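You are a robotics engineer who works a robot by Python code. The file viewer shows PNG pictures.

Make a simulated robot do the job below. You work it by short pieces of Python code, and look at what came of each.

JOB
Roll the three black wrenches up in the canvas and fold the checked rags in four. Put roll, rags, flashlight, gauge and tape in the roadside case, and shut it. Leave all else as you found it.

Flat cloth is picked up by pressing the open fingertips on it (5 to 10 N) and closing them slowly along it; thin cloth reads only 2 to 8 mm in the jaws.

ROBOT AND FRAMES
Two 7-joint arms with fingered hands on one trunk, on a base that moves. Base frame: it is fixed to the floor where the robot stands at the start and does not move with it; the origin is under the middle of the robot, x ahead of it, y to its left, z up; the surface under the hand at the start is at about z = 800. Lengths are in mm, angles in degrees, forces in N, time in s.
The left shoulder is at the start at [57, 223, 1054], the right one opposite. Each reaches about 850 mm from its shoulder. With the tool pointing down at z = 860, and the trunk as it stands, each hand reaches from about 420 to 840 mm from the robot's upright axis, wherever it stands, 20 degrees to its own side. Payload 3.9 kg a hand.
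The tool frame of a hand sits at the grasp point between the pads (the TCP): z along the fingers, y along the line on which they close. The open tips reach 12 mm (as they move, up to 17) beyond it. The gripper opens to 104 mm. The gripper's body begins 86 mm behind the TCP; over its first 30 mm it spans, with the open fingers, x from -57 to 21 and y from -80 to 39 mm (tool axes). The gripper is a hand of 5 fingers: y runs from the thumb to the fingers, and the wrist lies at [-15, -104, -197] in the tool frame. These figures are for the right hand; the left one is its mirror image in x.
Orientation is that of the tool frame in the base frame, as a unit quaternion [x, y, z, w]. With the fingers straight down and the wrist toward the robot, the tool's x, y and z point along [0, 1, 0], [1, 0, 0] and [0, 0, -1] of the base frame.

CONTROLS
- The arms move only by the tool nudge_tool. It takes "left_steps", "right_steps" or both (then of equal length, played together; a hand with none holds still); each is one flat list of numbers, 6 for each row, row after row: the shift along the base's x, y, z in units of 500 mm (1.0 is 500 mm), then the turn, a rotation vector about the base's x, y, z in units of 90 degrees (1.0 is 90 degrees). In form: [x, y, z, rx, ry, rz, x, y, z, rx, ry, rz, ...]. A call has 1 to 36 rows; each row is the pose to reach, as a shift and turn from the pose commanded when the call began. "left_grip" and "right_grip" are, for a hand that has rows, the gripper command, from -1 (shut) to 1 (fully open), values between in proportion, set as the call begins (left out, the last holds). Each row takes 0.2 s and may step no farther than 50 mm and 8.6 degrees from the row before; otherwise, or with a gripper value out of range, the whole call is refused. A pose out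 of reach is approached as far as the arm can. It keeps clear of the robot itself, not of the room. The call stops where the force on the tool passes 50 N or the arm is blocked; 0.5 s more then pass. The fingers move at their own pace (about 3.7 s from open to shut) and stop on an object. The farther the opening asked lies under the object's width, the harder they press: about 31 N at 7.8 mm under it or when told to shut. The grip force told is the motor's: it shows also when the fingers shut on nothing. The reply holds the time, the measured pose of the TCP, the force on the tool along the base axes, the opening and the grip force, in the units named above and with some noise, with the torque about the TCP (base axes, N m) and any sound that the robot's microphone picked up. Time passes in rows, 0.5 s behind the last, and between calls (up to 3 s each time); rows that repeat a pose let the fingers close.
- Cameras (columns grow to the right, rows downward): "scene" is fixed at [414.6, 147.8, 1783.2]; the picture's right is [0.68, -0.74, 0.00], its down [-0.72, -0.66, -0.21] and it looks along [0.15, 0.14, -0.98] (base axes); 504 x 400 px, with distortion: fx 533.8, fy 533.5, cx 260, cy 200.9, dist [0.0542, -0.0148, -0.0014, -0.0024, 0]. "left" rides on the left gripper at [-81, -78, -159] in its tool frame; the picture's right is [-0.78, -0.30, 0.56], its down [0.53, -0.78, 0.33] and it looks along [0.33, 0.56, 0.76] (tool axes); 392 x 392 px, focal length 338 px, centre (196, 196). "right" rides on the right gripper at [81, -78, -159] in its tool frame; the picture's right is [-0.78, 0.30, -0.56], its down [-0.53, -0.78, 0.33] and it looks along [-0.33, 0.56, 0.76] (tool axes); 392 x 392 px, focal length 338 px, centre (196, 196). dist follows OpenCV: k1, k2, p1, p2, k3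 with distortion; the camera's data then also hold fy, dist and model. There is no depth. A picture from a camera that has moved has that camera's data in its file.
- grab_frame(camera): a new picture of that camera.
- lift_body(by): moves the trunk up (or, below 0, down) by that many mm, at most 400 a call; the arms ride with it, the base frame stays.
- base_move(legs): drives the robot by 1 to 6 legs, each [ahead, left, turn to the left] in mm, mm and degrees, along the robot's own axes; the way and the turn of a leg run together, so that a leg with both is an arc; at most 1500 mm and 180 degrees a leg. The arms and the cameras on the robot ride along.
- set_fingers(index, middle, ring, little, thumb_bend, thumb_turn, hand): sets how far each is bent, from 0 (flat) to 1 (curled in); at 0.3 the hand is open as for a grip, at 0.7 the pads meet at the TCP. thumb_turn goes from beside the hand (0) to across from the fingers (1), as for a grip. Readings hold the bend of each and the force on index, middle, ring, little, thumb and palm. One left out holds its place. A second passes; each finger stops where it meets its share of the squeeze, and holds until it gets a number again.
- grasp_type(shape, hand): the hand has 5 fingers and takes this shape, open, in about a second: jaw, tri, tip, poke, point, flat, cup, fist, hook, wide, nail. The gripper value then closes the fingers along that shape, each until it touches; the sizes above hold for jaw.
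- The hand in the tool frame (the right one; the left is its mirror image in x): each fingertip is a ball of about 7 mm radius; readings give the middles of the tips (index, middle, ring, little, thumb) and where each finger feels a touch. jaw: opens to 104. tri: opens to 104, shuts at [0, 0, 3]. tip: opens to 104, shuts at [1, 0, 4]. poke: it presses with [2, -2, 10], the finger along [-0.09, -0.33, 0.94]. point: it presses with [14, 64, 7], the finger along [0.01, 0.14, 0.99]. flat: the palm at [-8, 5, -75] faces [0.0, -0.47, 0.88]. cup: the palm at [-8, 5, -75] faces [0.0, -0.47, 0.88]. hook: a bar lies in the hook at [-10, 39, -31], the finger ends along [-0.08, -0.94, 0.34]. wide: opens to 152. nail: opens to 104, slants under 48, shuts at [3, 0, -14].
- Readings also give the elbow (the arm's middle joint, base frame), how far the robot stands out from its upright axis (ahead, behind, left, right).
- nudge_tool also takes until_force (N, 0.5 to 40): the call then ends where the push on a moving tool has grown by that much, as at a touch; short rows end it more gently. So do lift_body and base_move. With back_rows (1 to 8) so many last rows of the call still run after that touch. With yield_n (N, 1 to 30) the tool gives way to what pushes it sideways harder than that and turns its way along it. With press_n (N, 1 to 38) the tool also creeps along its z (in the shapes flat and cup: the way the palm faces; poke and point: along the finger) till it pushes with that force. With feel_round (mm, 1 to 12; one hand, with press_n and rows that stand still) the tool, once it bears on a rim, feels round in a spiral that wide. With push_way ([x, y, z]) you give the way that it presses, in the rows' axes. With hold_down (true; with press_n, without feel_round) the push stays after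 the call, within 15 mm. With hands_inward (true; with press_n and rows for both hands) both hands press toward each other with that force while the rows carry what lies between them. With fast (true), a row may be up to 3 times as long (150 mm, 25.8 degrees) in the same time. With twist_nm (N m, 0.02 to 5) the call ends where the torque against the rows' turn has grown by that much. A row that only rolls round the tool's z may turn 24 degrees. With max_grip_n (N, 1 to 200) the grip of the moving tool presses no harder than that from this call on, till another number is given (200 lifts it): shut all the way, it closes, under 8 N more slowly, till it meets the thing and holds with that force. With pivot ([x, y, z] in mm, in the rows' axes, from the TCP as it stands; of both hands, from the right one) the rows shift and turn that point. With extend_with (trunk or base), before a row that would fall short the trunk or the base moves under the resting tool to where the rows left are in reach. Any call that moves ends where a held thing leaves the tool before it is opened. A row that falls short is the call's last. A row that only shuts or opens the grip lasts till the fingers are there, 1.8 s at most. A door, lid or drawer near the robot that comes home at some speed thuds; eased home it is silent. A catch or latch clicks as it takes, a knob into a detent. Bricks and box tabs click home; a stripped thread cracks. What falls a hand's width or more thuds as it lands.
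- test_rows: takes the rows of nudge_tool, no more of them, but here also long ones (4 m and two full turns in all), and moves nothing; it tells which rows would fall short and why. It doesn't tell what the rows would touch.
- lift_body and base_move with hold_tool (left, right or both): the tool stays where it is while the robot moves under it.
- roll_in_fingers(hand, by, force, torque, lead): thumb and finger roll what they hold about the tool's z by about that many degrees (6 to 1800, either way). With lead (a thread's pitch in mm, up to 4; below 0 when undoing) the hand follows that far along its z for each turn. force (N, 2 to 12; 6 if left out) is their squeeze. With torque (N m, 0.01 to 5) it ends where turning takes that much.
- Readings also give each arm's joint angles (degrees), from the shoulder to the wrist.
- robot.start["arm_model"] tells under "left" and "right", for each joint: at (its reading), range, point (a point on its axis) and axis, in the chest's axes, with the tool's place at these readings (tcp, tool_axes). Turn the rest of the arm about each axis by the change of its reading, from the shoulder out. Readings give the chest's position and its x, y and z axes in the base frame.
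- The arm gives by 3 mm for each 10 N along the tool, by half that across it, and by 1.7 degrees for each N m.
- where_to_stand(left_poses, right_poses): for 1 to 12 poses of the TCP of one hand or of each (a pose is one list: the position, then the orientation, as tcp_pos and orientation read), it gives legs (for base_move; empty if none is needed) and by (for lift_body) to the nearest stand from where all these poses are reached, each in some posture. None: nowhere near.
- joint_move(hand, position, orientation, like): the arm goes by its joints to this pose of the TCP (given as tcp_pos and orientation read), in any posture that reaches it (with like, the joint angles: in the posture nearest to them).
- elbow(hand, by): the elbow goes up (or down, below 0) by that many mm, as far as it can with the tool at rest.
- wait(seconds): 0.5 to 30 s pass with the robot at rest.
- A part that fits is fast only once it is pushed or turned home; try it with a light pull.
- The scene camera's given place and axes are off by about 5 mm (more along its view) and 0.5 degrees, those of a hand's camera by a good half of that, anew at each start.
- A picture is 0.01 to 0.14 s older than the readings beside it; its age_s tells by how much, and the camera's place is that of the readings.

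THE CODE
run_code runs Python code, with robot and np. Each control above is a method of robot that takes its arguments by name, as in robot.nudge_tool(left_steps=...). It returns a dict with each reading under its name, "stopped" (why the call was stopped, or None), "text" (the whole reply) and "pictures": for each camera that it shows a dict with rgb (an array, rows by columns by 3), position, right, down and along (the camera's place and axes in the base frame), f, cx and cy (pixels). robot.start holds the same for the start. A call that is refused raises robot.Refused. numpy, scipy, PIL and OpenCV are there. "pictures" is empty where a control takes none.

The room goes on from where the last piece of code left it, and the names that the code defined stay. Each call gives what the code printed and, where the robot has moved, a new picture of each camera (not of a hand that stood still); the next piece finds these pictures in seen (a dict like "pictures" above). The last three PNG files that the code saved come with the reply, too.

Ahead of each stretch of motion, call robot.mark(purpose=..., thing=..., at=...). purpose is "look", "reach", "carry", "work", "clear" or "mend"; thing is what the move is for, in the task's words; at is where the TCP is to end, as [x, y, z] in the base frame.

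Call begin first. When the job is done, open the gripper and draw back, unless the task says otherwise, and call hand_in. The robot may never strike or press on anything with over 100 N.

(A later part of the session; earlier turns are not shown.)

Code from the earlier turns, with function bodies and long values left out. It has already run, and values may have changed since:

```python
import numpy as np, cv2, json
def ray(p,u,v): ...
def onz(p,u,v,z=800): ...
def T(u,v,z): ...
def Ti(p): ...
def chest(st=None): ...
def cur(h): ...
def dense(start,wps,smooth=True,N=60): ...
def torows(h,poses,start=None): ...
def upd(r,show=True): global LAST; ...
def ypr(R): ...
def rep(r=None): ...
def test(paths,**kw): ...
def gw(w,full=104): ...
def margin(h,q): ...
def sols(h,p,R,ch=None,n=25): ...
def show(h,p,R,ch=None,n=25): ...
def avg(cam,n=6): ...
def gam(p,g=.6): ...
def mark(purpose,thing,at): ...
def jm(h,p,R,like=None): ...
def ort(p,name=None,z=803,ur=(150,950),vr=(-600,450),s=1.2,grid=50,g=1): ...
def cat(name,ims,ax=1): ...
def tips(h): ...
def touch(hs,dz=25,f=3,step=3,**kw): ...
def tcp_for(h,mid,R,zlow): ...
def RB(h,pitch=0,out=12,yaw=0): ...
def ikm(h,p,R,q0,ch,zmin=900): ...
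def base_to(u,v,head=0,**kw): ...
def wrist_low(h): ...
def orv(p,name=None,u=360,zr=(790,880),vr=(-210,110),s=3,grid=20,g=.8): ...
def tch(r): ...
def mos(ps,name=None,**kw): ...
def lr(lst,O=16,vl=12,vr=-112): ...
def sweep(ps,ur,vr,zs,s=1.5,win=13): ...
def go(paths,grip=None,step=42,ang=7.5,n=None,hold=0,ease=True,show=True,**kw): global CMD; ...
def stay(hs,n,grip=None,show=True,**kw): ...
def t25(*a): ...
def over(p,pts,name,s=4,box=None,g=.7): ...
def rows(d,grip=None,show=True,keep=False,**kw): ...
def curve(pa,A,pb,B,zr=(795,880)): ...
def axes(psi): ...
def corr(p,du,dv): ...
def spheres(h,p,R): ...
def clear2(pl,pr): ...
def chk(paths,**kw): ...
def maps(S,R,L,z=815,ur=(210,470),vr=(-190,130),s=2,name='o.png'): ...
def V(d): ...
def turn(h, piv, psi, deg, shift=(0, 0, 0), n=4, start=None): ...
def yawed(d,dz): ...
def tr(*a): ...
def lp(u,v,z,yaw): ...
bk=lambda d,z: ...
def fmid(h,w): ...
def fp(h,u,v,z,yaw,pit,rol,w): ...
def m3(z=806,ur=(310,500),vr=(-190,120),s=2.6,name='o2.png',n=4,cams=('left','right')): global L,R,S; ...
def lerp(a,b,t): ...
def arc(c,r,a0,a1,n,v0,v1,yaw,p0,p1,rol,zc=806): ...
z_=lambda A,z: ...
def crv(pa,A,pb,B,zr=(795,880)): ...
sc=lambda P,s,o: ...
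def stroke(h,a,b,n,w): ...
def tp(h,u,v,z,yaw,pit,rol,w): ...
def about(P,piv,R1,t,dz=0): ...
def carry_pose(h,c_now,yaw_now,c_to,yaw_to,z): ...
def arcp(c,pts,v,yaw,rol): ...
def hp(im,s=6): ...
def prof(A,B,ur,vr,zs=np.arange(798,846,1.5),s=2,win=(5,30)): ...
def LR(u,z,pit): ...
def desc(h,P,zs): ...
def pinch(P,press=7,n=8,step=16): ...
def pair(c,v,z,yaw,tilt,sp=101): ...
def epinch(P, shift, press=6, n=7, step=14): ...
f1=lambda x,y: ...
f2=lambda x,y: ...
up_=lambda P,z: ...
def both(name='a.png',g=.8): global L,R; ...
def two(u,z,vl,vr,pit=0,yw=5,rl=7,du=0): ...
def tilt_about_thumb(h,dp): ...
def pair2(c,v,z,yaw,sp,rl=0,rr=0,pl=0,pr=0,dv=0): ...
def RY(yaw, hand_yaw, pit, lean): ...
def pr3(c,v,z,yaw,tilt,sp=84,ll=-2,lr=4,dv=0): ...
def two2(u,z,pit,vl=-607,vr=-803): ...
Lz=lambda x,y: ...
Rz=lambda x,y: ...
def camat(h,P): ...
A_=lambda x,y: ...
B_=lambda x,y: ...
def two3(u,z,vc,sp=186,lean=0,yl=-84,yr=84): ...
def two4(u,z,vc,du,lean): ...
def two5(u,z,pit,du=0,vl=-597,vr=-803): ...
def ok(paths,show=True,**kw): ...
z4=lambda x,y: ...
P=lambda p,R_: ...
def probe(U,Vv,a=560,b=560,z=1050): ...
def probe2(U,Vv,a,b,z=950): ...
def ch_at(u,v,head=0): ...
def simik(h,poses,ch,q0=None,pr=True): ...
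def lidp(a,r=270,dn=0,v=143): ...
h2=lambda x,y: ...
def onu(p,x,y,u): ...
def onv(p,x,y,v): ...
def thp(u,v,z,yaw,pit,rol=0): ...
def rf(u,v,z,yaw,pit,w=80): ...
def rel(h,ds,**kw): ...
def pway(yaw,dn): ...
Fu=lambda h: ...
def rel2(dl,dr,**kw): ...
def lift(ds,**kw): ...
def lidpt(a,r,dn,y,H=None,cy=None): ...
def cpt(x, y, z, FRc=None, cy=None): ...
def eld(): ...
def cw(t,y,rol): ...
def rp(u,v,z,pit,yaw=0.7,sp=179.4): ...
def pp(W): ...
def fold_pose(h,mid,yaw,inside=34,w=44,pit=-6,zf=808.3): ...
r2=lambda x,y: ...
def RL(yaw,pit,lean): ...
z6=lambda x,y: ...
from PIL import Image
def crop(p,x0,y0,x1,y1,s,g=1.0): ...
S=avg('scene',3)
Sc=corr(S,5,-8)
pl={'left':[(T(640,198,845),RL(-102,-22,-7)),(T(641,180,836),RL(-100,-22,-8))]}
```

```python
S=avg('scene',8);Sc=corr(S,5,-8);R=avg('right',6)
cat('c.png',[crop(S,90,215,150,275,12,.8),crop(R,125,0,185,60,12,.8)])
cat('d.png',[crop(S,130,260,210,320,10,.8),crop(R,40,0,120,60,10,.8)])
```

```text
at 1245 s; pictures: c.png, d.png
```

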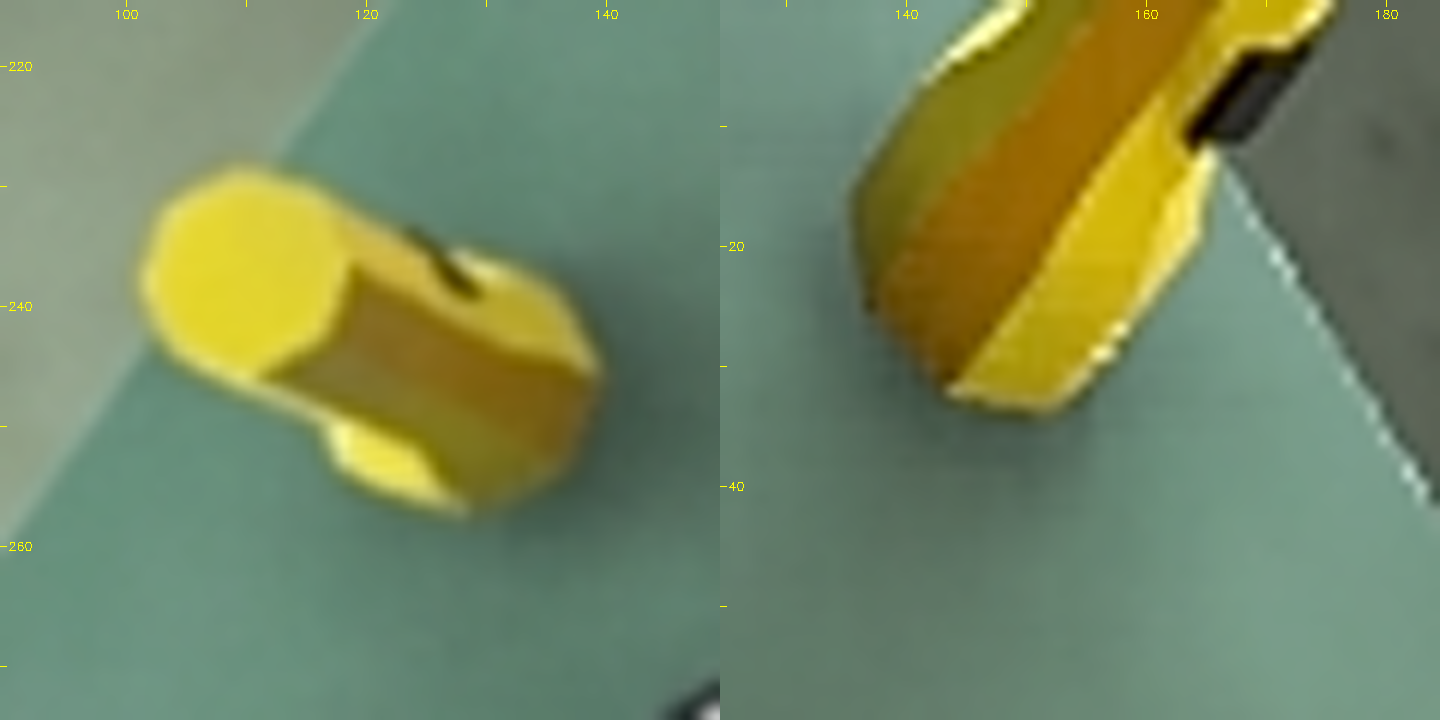

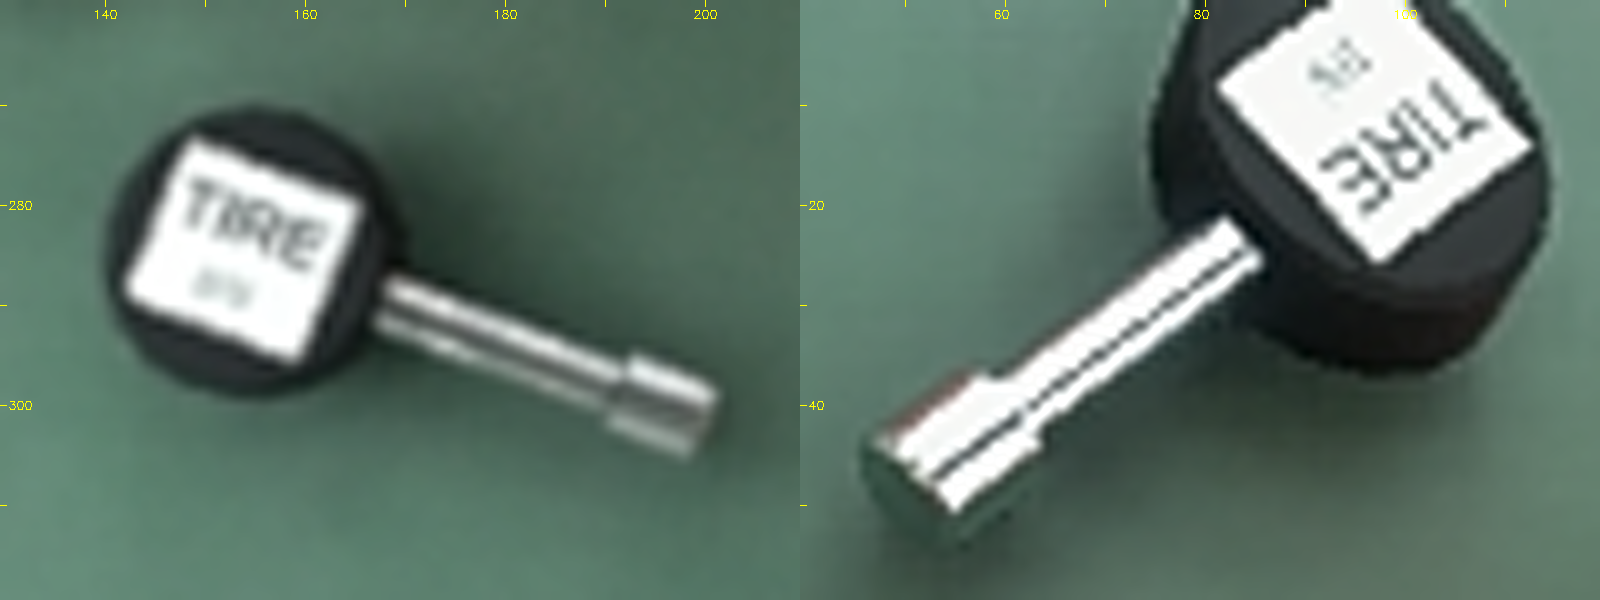

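```python
print('switch',tr((Sc,126.5,236.5),(R,168.5,7.5)))
print('sw low',tr((Sc,129.5,239),(R,164.5,11.5)),'sw hi',tr((Sc,124,234),(R,172.5,3.5)))
print('base corner',tr((Sc,139.5,245.5),(R,143,32)))
for z in (930,941,950): print(z,'top c',Ti(onz(Sc,109.8,237.3,z)).round(1),'dia',np.linalg.norm(onz(Sc,101,237.3,z)-onz(Sc,118.8,237.3,z)).round(1))
print('R base',[Ti(onz(R,x,y,800)).round(1).tolist() for x,y in [(137,25),(143,32),(153,33.5)]])
print('S base',[Ti(onz(Sc,x,y,800)).round(1).tolist() for x,y in [(139.5,245.5),(137,253),(129,257.5)]])
print('label',tr((Sc,165.5,280),(R,97.5,26)),tr((Sc,148.5,273),(R,112.5,14)),tr((Sc,159.5,296),(R,81.5,8)))
print('stem end',tr((Sc,200,302),(R,52,49)),'stem root',tr((Sc,168,290),(R,84,23.5)))
print('head',Ti(onz(Sc,154.2,284.6,824)).round(1),np.linalg.norm(onz(Sc,155,270,824)-onz(Sc,155,299.3,824)))
```

```text
switch (array([426.4, 327.4, 865.4]), [0.2, 0.2])
sw low (array([426.2, 322.8, 858.6]), [1.0, 1.0]) sw hi (array([427.1, 330.8, 873.1]), [0.6, 0.6])
base corner (array([423.8, 315.2, 803. ]), [0.6, 0.6])
930 top c [412.  330.3 930. ] dia 28.2
941 top c [412.3 326.9 941. ] dia 27.8
950 top c [412.6 324.1 950. ] dia 27.5
R base [[409.6, 314.6, 800.0], [422.4, 317.2, 800.0], [430.5, 332.7, 800.0]]
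S base [[424.3, 316.3, 800.0], [410.6, 312.2, 800.0], [396.0, 319.7, 800.0]]
label (array([399.2, 236. , 825.1]), [0.4, 0.4]) (array([392.8, 267.8, 826.2]), [0.3, 0.3]) (array([371.2, 229.2, 826.4]), [1.1, 1.1])
stem end (array([399.9, 164.7, 814.2]), [1.3, 1.3]) stem root (array([387.2, 223.7, 818.8]), [1.0, 1.0])
head [381.5 248.2 824. ] 51.32766710500405
at 1245 s; pictures: none, as the robot has not moved
```

```python
mark('clear','red checked rag',T(600,270,1030))
R0=cur('left')[1]
r=go({'left':[(T(641,174,838),R0),(T(641,168,841),R0)]},grip={'left':gw(30)},step=3,ease=False,hold=2)
pl={'left':[(T(640,166,880),RL(-100,-20,-6)),(T(632,185,960),RL(-92,-12,-3)),(T(590,280,1030),RL(-65,0,0))]}
if ok(pl):
    r=go(pl,step=30);eld()
both('a.png',0.7)
S=avg('scene',4);Sc=corr(S,5,-8)
Image.fromarray(crop(S,140,60,380,300,4,.8)).save('s.png')
```

```text
t 1246.5 stopped: None
  L uvz [641.7 168.  840.8] ypr [-100.1  -23.2    7.8] F [-2.1, 1.4, 0.0] w 31.1 g 0.1 ff [0.0, 0.0, 0.1, 0.0, 0.0, 0.0]
  R uvz [ 629.2   33.4 1084.7] ypr [111.6 -11.6  -3.5] F [0.4, 0.3, 0.1] w 0.0 g 31.0 ff [0.0, 0.1, 0.0, 0.0, 0.0, 0.0]
   ["left joints allow a turn about the tool's z of: [140.0, -180.0]", 'stops so far: 1']
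min clear [101  45] 8 rows: every row is in reach
t 1248.9 stopped: None
  L uvz [ 589.2  280.2 1029.9] ypr [-65.    0.    0.1] F [-1.7, 0.5, 0.0] w 30.9 g 0.0 ff [0.1, 0.0, 0.0, 0.1, 0.1, 0.1]
  R uvz [ 629.6   33.2 1084.6] ypr [111.6 -11.6  -3.5] F [0.5, 0.1, 0.0] w 0.0 g 31.1 ff [0.0, 0.0, 0.0, 0.0, 0.1, 0.0]
   ["left joints allow a turn about the tool's z of: [140.0, -200.0]", 'stops so far: 1']
left elbow [ 298.  506. 1132.] to flashlight 280 [72.3, 68.9, -53.2, 101.7, 106.7, -77.9, -33.5]
at 1249 s; pictures: scene, left, a.png, s.png
```

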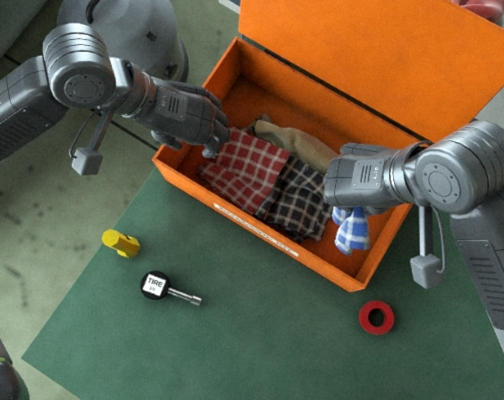

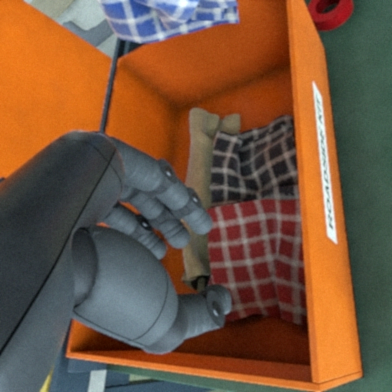

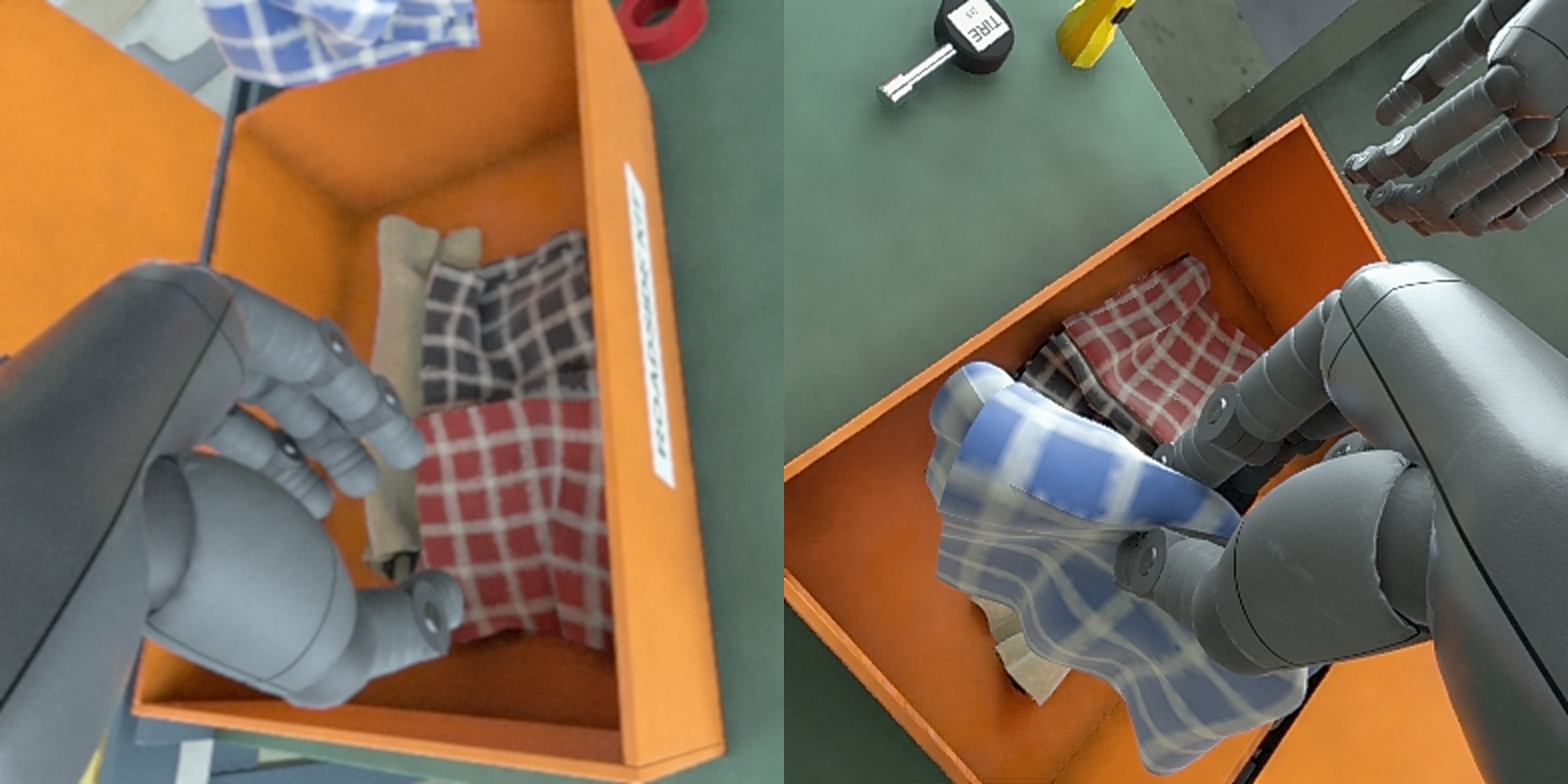

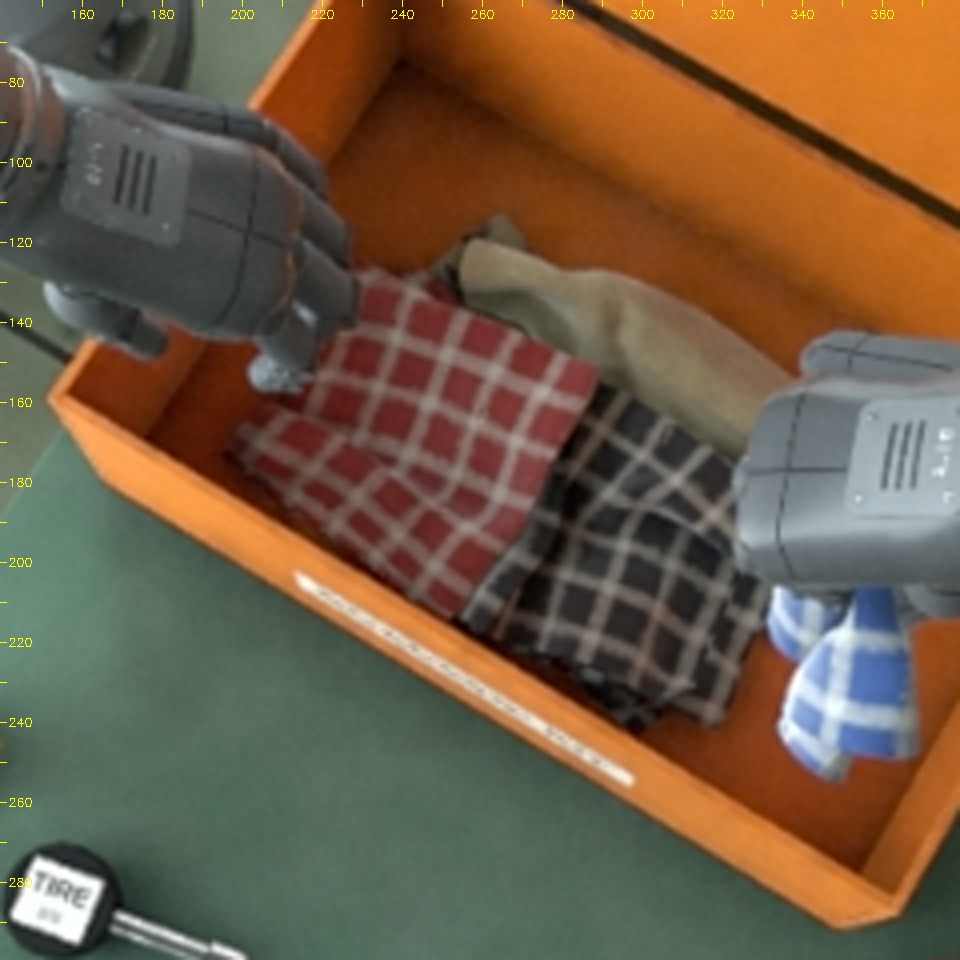

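```python
S=avg('scene',10);Sc=corr(S,5,-8);R=avg('right',8);L=avg('left',8)
cat('c.png',[crop(S,240,140,340,250,8,.55),crop(R,105,140,205,250,8,.5)])
Image.fromarray(crop(L,195,100,310,240,7,.6)).save('d.png')
```

```text
at 1249 s; pictures: c.png, d.png
```

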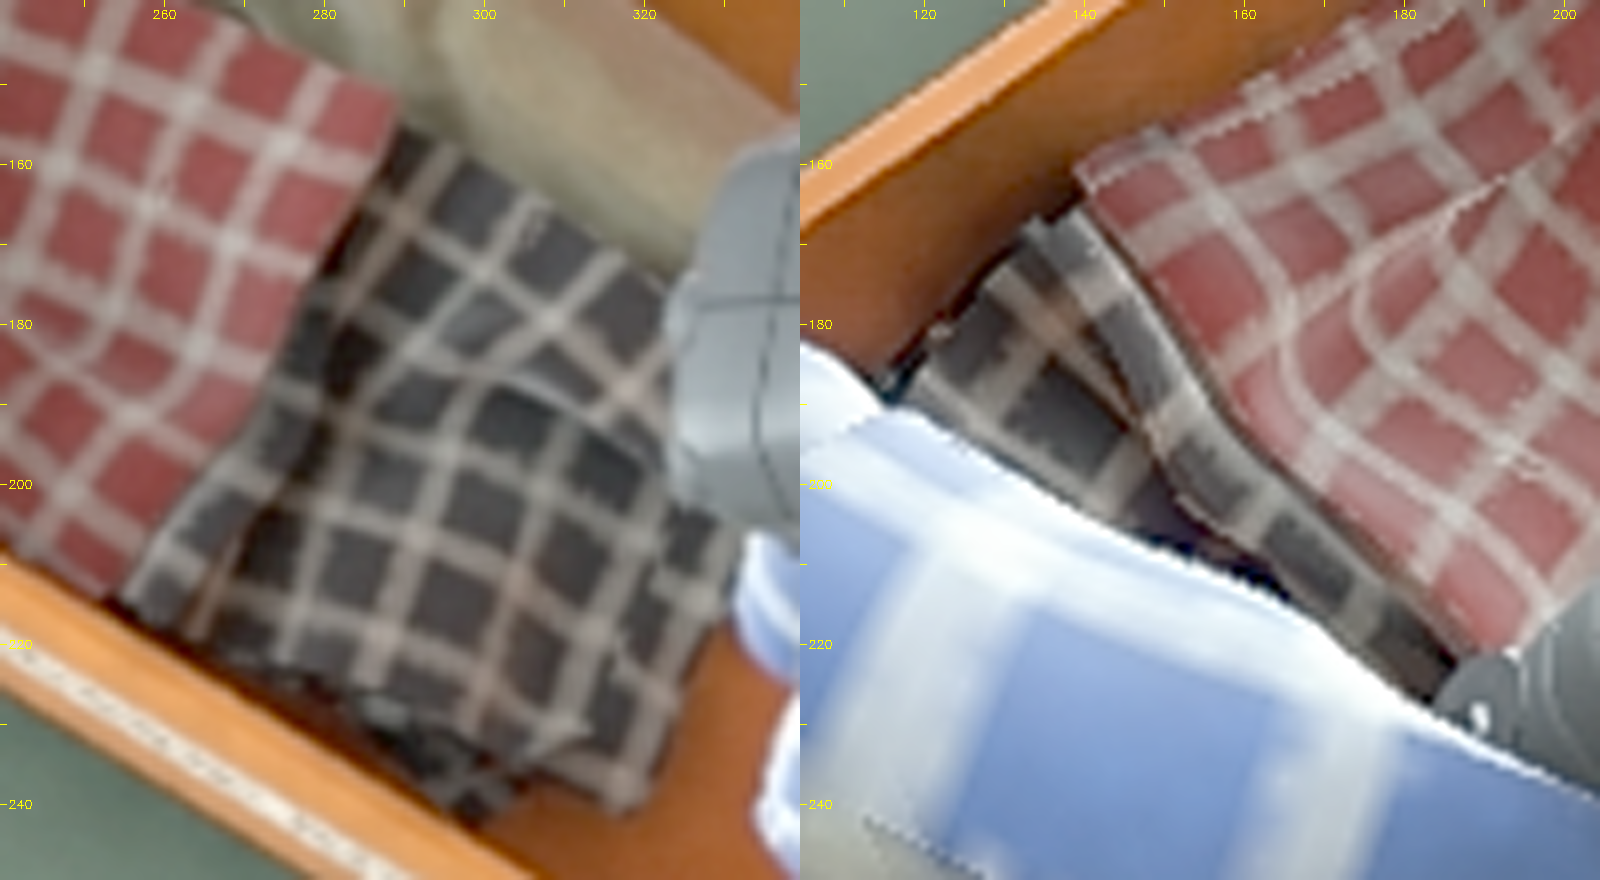

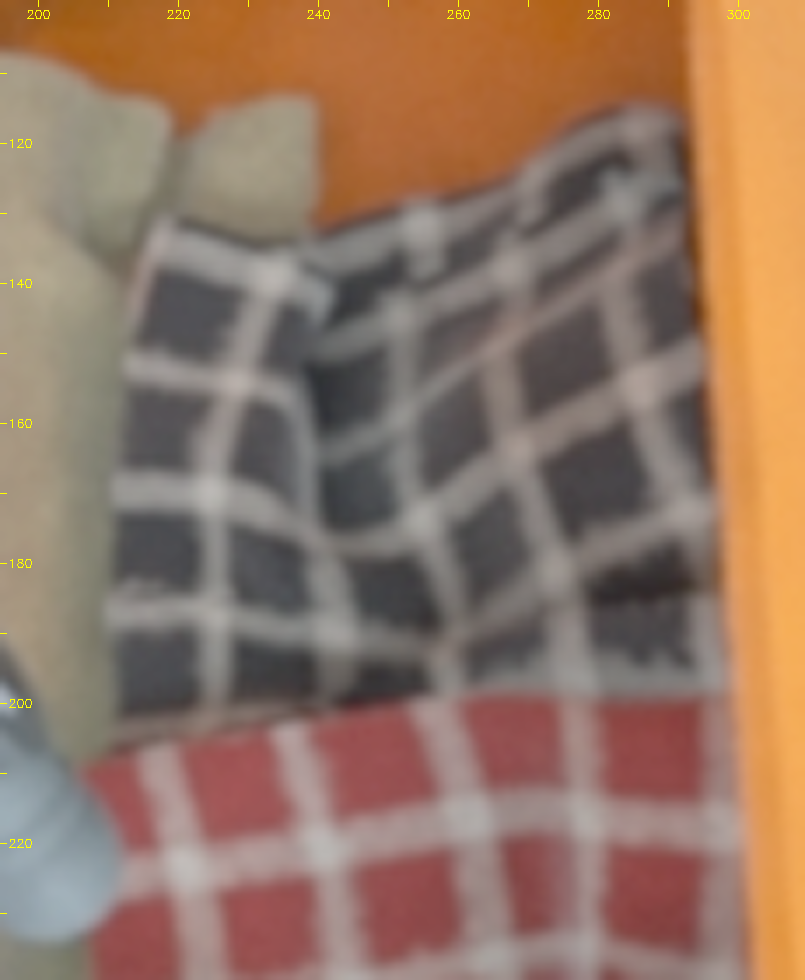

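```python
print('grey ridge near',tr((Sc,256,211),(R,140.5,172)),tr((Sc,254.5,214.5),(R,138,166.5)))
print('grey ridge 2',tr((Sc,270,197.5),(R,149,194),(L,277,192)))
print('grey ridge 3',tr((Sc,276,187),(R,161,206),(L,258,194)))
print('red pts',tr((Sc,248,202),(R,155,164)),tr((Sc,257.5,191.5),(R,165,178.5),(L,278,217)),tr((Sc,264.5,183.5),(R,171.5,194),(L,261,217)),tr((Sc,269,170.5),(R,187,205),(L,241,221)),tr((Sc,275.5,157.5),(L,221.5,223)))
print('grey pts',tr((Sc,300,174),(L,226,188)),tr((Sc,308.5,179.5),(L,224,170)),tr((Sc,317.5,188),(L,228,154)),tr((Sc,296,195.5),(L,255,174)),tr((Sc,291,206.5),(L,274,182)),tr((Sc,304,210),(L,268,164)),tr((Sc,317.5,238),(L,287,118)))
ort(Sc,'o.png',z=818,ur=(540,830),vr=(-70,360),s=3,g=.7);
```

```text
grey ridge near (array([593.2, 168.8, 811.2]), [1.3, 1.3]) (array([584.7, 166.7, 819.2]), [1.0, 1.0])
grey ridge 2 (array([624.6, 157.2, 819.5]), [2.5, 1.2, 2.6])
grey ridge 3 (array([646.8, 158.2, 825.9]), [1.8, 1.6, 2.4])
red pts (array([596.3, 188.4, 824.7]), [0.1, 0.1]) (array([621.8, 187.6, 822.3]), [3.1, 2.0, 1.6]) (array([644.4, 184.2, 819. ]), [2.4, 2.2, 1.0]) (array([668.2, 189.4, 828.4]), [2.7, 3.7, 1.8]) (array([693.8, 190. , 829.3]), [0.1, 0.1])
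grey pts (array([694.9, 136.3, 817.4]), [0.6, 0.6]) (array([690.3, 116.5, 832.3]), [0.6, 0.6]) (array([684.9,  94.1, 833. ]), [0.2, 0.2]) (array([656.2, 121. , 810.5]), [0.6, 0.6]) (array([642.1, 120.5, 774.9]), [1.1, 1.1]) (array([647.4,  95.3, 783.5]), [0.7, 0.7]) (array([610. ,  46. , 807.8]), [0.2, 0.2])
at 1249 s; pictures: o.png
```

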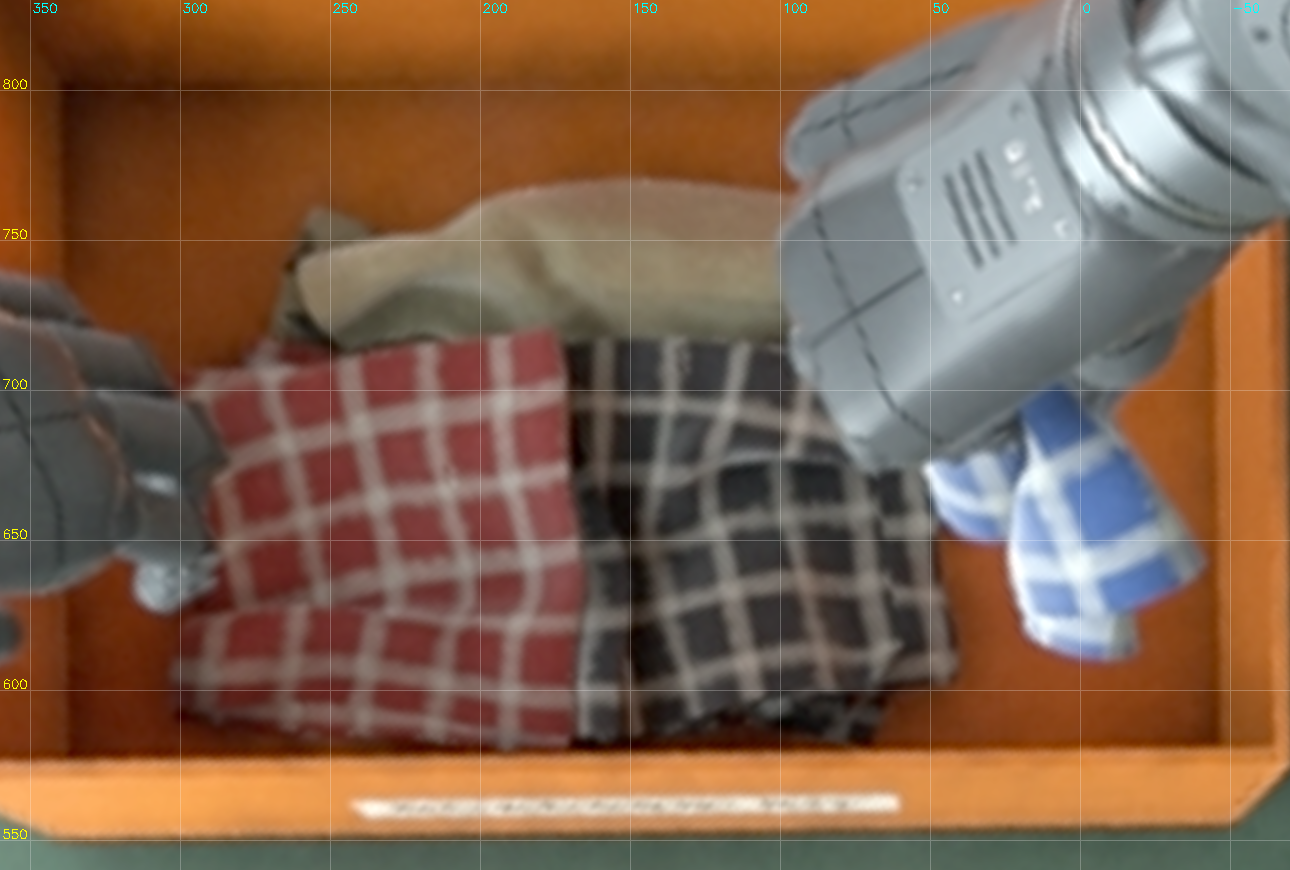

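```python
Image.fromarray(crop(L,90,0,260,60,8,1)).save('d.png')
print(tr((L,122,40),(R,187,386)),tr((L,238,22),(R,76,297)),tr((L,238,22),(R,72,245)))
# rays of the earlier left picture (given as points at two heights)
def two(pa,pb,cam,x,y):
    a=T(*pa);d=T(*pb)-a;d/=np.linalg.norm(d);o,r=ray(cam,x,y);r=r/np.linalg.norm(r)
    t=np.linalg.lstsq(np.c_[d,-r],o-a,rcond=None)[0];return Ti(a+d*t[0]).round(),np.linalg.norm(a+d*t[0]-o-r*t[1]).round(1)
print('nb',two((611,10,950),(602,69,1000),L,238,22))
print('fb',two((782,-104,950),(745,-26,1000),L,122,40))
print('bulge',two((643,-29,950),(629,37,1000),L,185,10))
```

```text
(array([743. ,   4.1, 993.7]), [0.5, 0.5]) (array([630.4, -13.2, 933.3]), [9.7, 9.7]) (array([604.4,  11.9, 952.1]), [5.2, 5.2])
nb (array([611.,   9., 949.]), np.float64(0.4))
fb (array([ 730.,    7., 1021.]), np.float64(21.9))
bulge (array([ 623.,   66., 1022.]), np.float64(5.1))
at 1249 s; pictures: d.png
```

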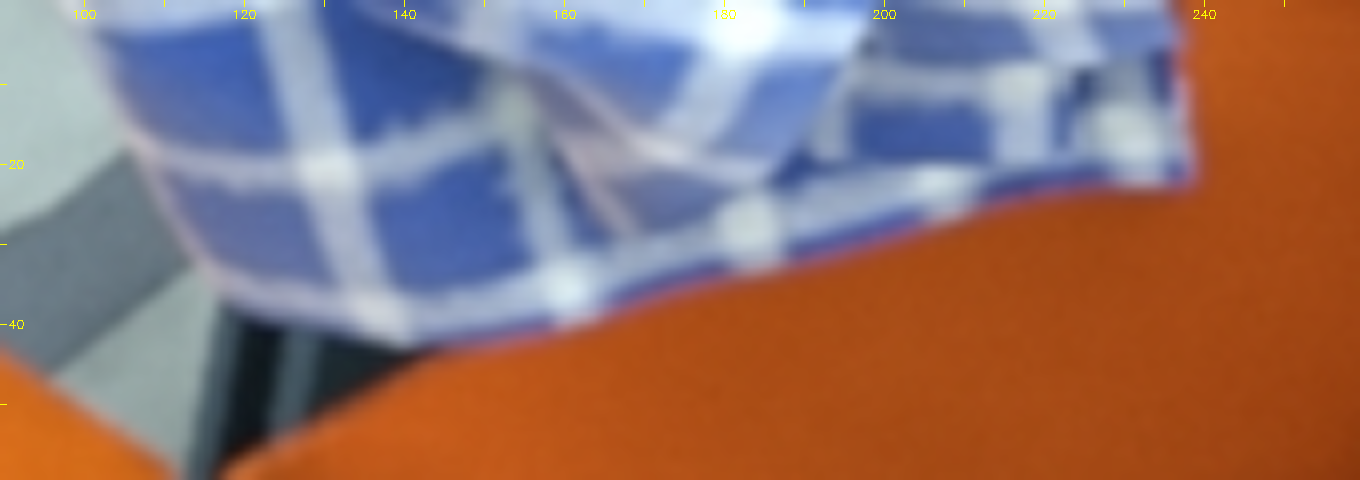

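```python
p1={'right':[(T(630,42,1020),RL(108,-11,3)),(T(628,52,955),RL(106,-12,7))]}
p2={'right':[(T(629,88,925),RL(104,-16,6)),(T(631,126,890),RL(102,-20,2)),(T(633,150,862),RL(100,-22,-3)),(T(634,162,848),RL(99,-22,-5)),(T(634,174,853),RL(99,-22,-5))]}
simik('right',p1['right']+p2['right'],chest())
print(ok({'right':p1['right']+p2['right']}))
if ok(p1):
    mark('carry','blue checked rag',T(634,162,848))
    r=go(p1,step=24)
both('a.png',0.7)
S=avg('scene',4);Sc=corr(S,5,-8)
Image.fromarray(crop(S,220,100,420,300,5,.8)).save('s.png')
```

```text
[ 630.   42. 1020.] q [ 92.   5. -76.  62. 106. -87. -49.] err 0.0 0.0 elbow [ 494. -250. 1171.] wrist [ 675.  -15. 1231.] d 560
[628.  52. 955.] q [ 87.   2. -79.  58. 104. -84. -50.] err 0.0 0.0 elbow [ 493. -235. 1137.] wrist [ 685.   -3. 1164.] d 570
[629.  88. 925.] q [ 86.  -5. -83.  51. 101. -81. -49.] err 0.0 0.0 elbow [ 489. -190. 1133.] wrist [ 677.   47. 1140.] d 586
[631. 126. 890.] q [ 85. -14. -87.  43.  95. -77. -47.] err 0.0 0.0 elbow [ 477. -142. 1126.] wrist [ 660.   99. 1110.] d 601
[633. 150. 862.] q [ 83. -19. -91.  40.  90. -72. -43.] err 0.0 0.0 elbow [ 466. -116. 1117.] wrist [ 640.  130. 1085.] d 606
[634. 162. 848.] q [ 81. -21. -91.  37.  87. -70. -42.] err 0.1 0.0 elbow [ 460. -104. 1108.] wrist [ 633.  142. 1071.] d 610
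[634. 174. 853.] q [ 81. -21. -90.  39.  86. -69. -41.] err 6.2 0.9 elbow [ 460. -104. 1109.] wrist [ 628.  146. 1076.] d 608
min clear [74 28] 9 rows: every row is in reach
True
min clear [216 102] 5 rows: every row is in reach
t 1250.8 stopped: None
  L uvz [ 589.   280.3 1030. ] ypr [-65.    0.    0.1] F [-1.9, 0.4, 0.4] w 30.9 g 0.1 ff [0.0, 0.1, 0.0, 0.1, 0.0, 0.1]
  R uvz [627.5  52.7 955.2] ypr [105.9 -10.1   6.5] F [0.2, 0.3, 0.3] w 0.0 g 31.1 ff [0.0, 0.0, 0.1, 0.0, 0.0, 0.0]
   ["right joints allow a turn about the tool's z of: [170.0, -30.0]", 'stops so far: 1']
at 1251 s; pictures: scene, right, a.png, s.png
```

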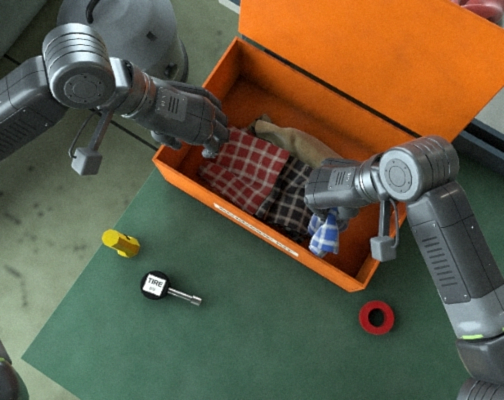

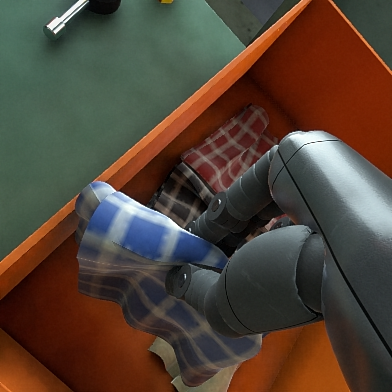

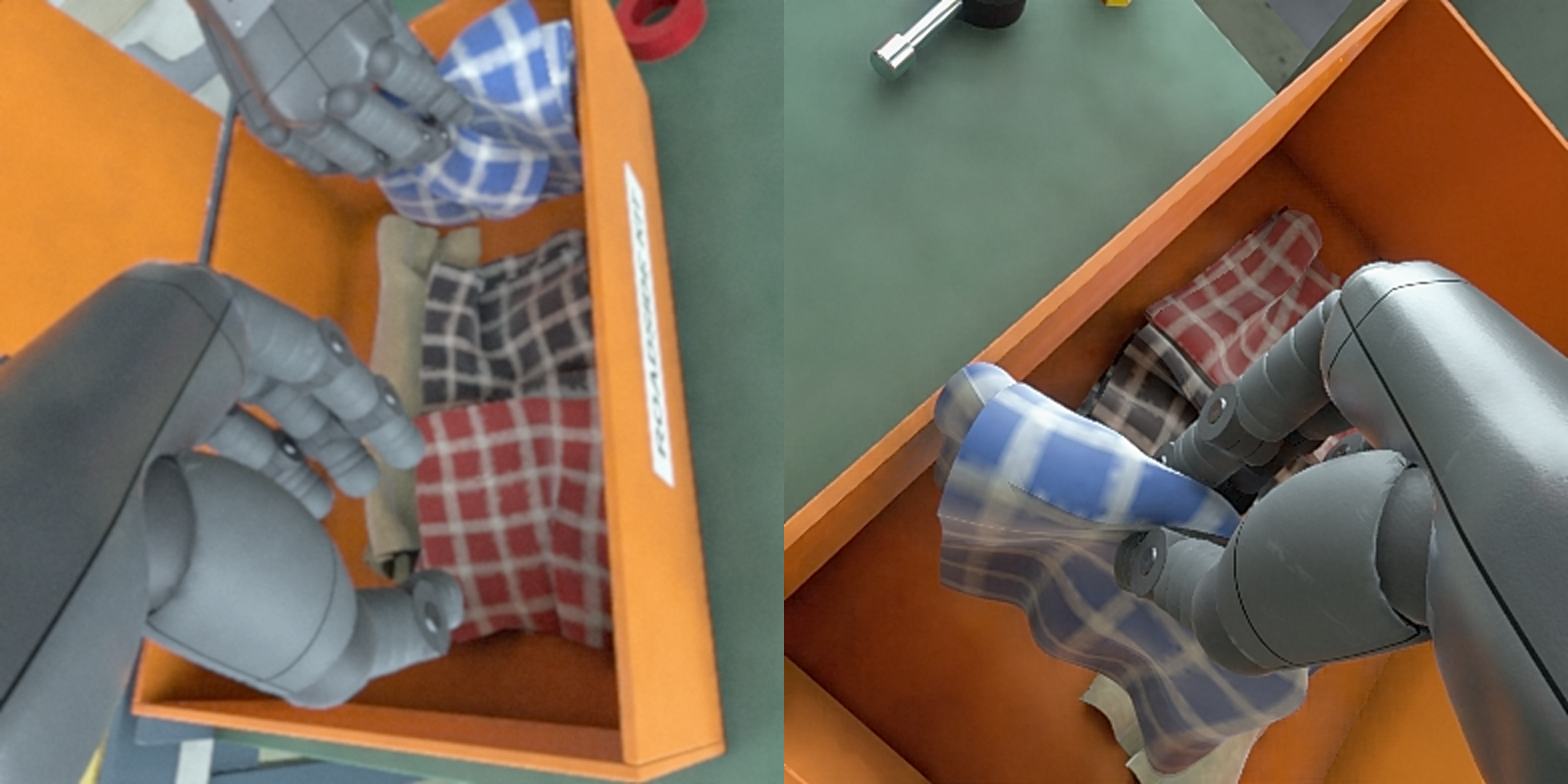

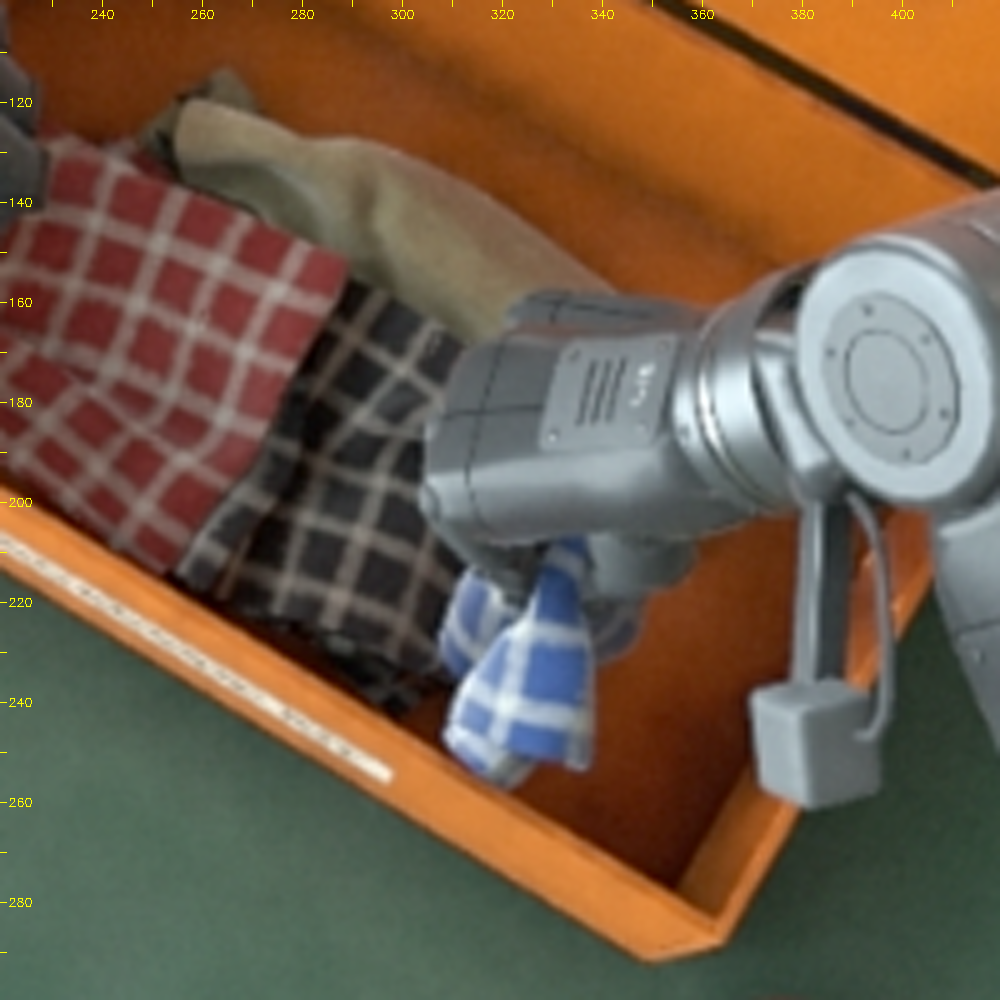

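```python
p2={'right':[(T(636,58,936),RL(106,-13,7)),(T(637,84,912),RL(104,-16,6)),(T(637,116,885),RL(102,-20,2)),(T(636,142,862),RL(100,-22,-3)),(T(636,157,849),RL(98,-22,-5))]}
if ok(p2):
    r=go(p2,step=11)
print(tips('right').round())
both('a.png',0.7)
S=avg('scene',4);Sc=corr(S,5,-8)
Image.fromarray(crop(S,220,100,420,300,5,.8)).save('s.png')
```

```text
min clear [89 46] 5 rows: every row is in reach
t 1255.6 stopped: None
  L uvz [ 589.   280.4 1029.9] ypr [-65.    0.    0.1] F [-2.1, 0.1, 0.3] w 30.9 g 0.0 ff [0.0, 0.1, 0.1, 0.0, 0.0, 0.0]
  R uvz [635.7 157.1 849.3] ypr [ 98.4 -22.9  -4.7] F [0.7, 0.0, 1.2] w 0.0 g 31.1 ff [0.0, 0.0, 0.0, 0.0, 0.0, 0.0]
   ["right joints allow a turn about the tool's z of: [90.0, 0.0]", 'stops so far: 1']
[[630. 158. 845.]
 [646. 160. 845.]
 [663. 161. 852.]
 [677. 170. 864.]
 [635. 145. 851.]]
at 1256 s; pictures: scene, right, a.png, s.png
```

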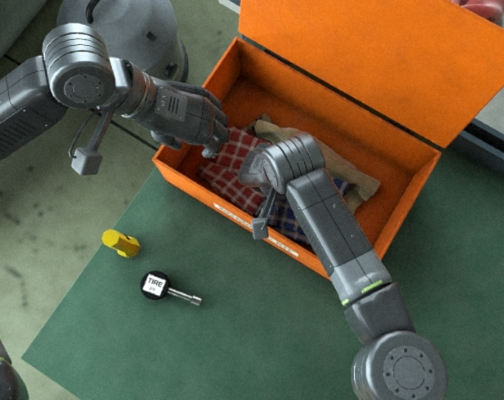

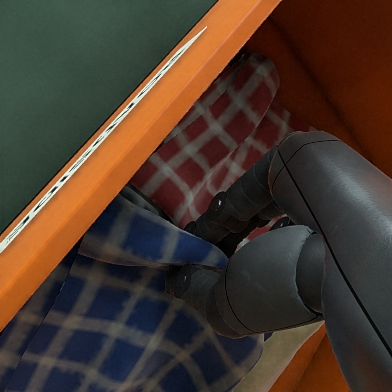

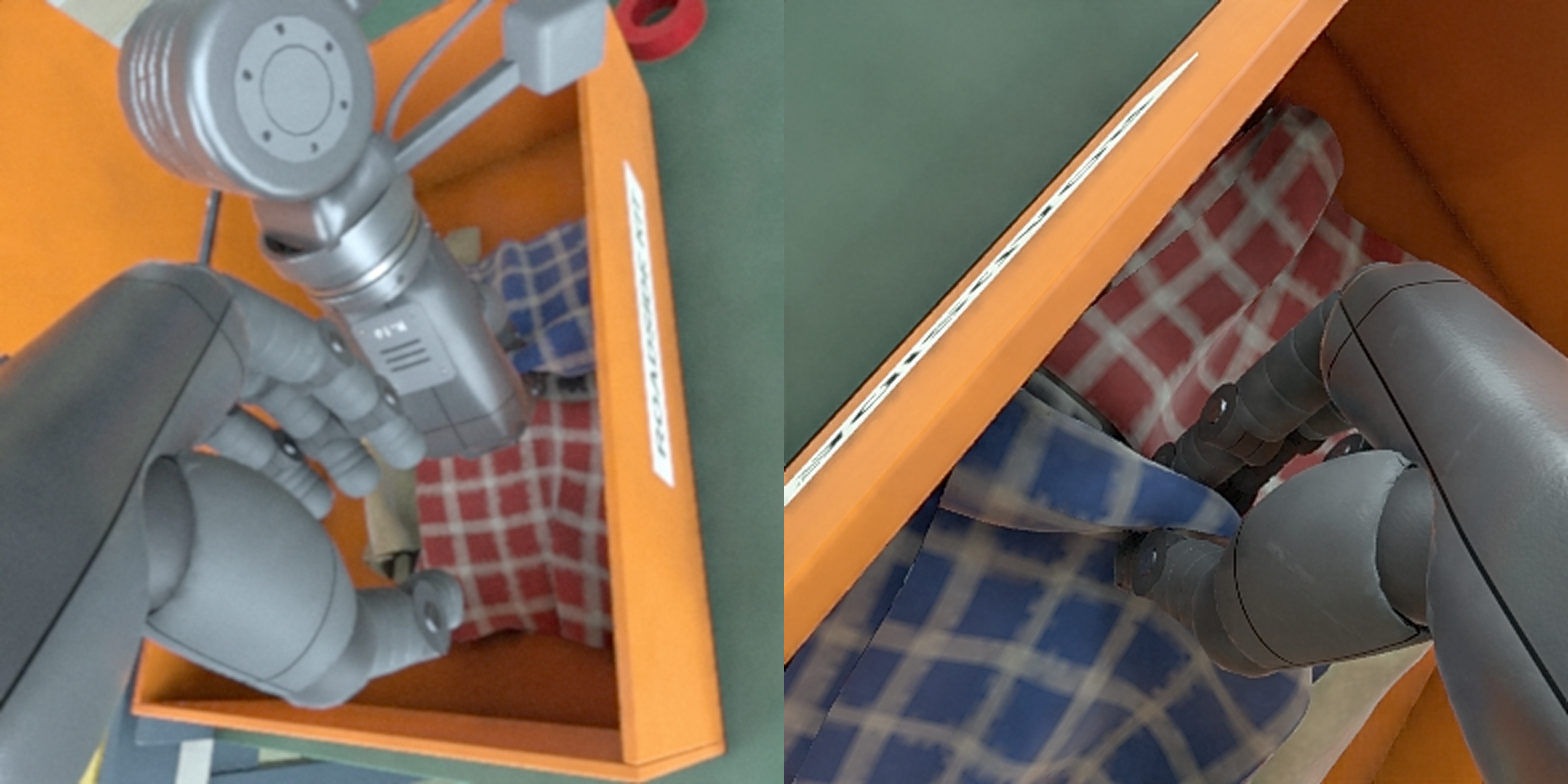

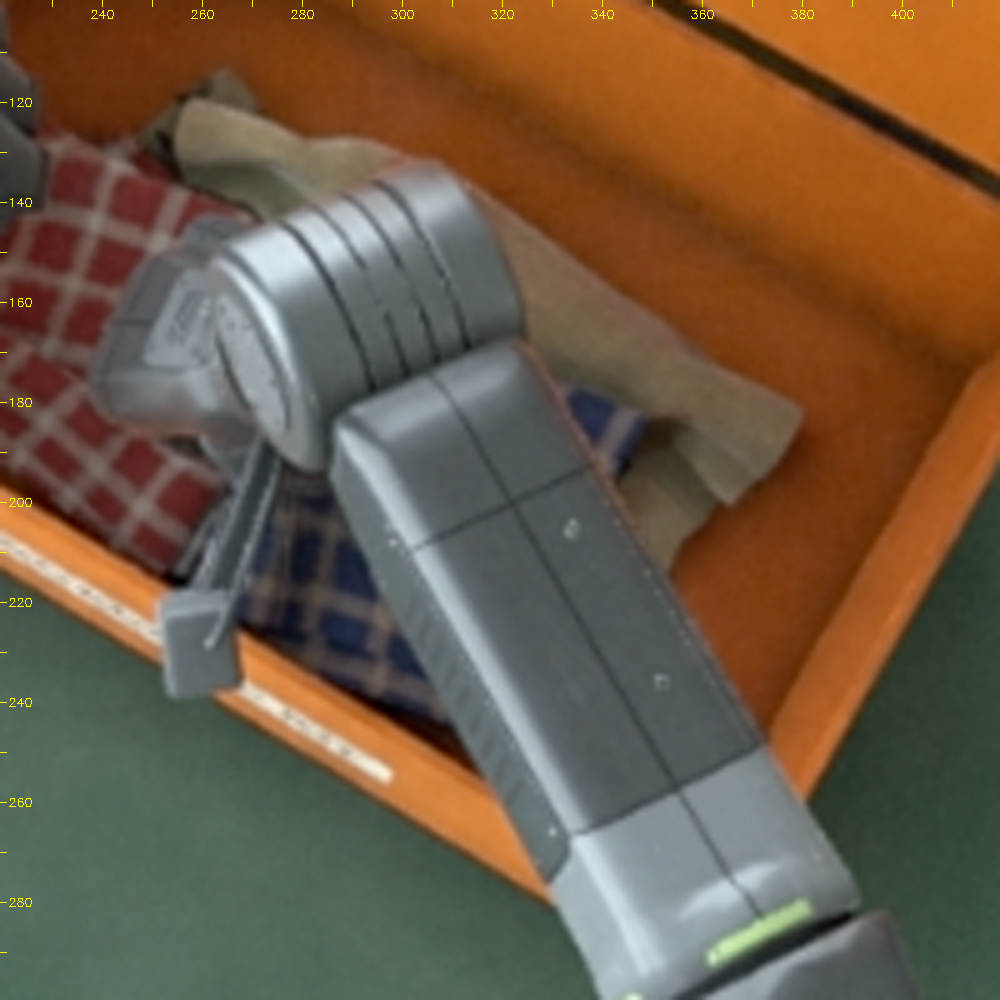

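```python
mark('clear','blue checked rag',T(480,-160,990))
pa={'right':[(T(636,162,852),RL(98,-20,-5)),(T(636,167,857),RL(98,-18,-5))]}
pb={'right':[(T(635,165,890),RL(96,-14,-4)),(T(625,130,975),RL(85,-8,-2)),(T(560,0,1010),RL(50,0,0)),(T(480,-160,990),RL(10,0,0))]}
if ok({'right':pa['right']+pb['right']}):
    r=go(pa,grip={'right':gw(30)},step=3,ease=False,hold=2)
    r=go(pb,step=36)
both('a.png',0.7)
S=avg('scene',6);Sc=corr(S,5,-8)
ort(Sc,'o.png',z=825,ur=(540,830),vr=(-70,360),s=3,g=.7);
```

```text
min clear [90 29] 15 rows: right hand would fall short: row 14, 15 (row 14: joint 4 at its end (1 is at the shoulder); short by 8.0 mm and 2.0 degrees; the last pose is in reach with the trunk moved by 100.0 mm; with extend_with the robot looks for a place from which the rows are in reach)
at 1256 s; pictures: scene, a.png, o.png
```

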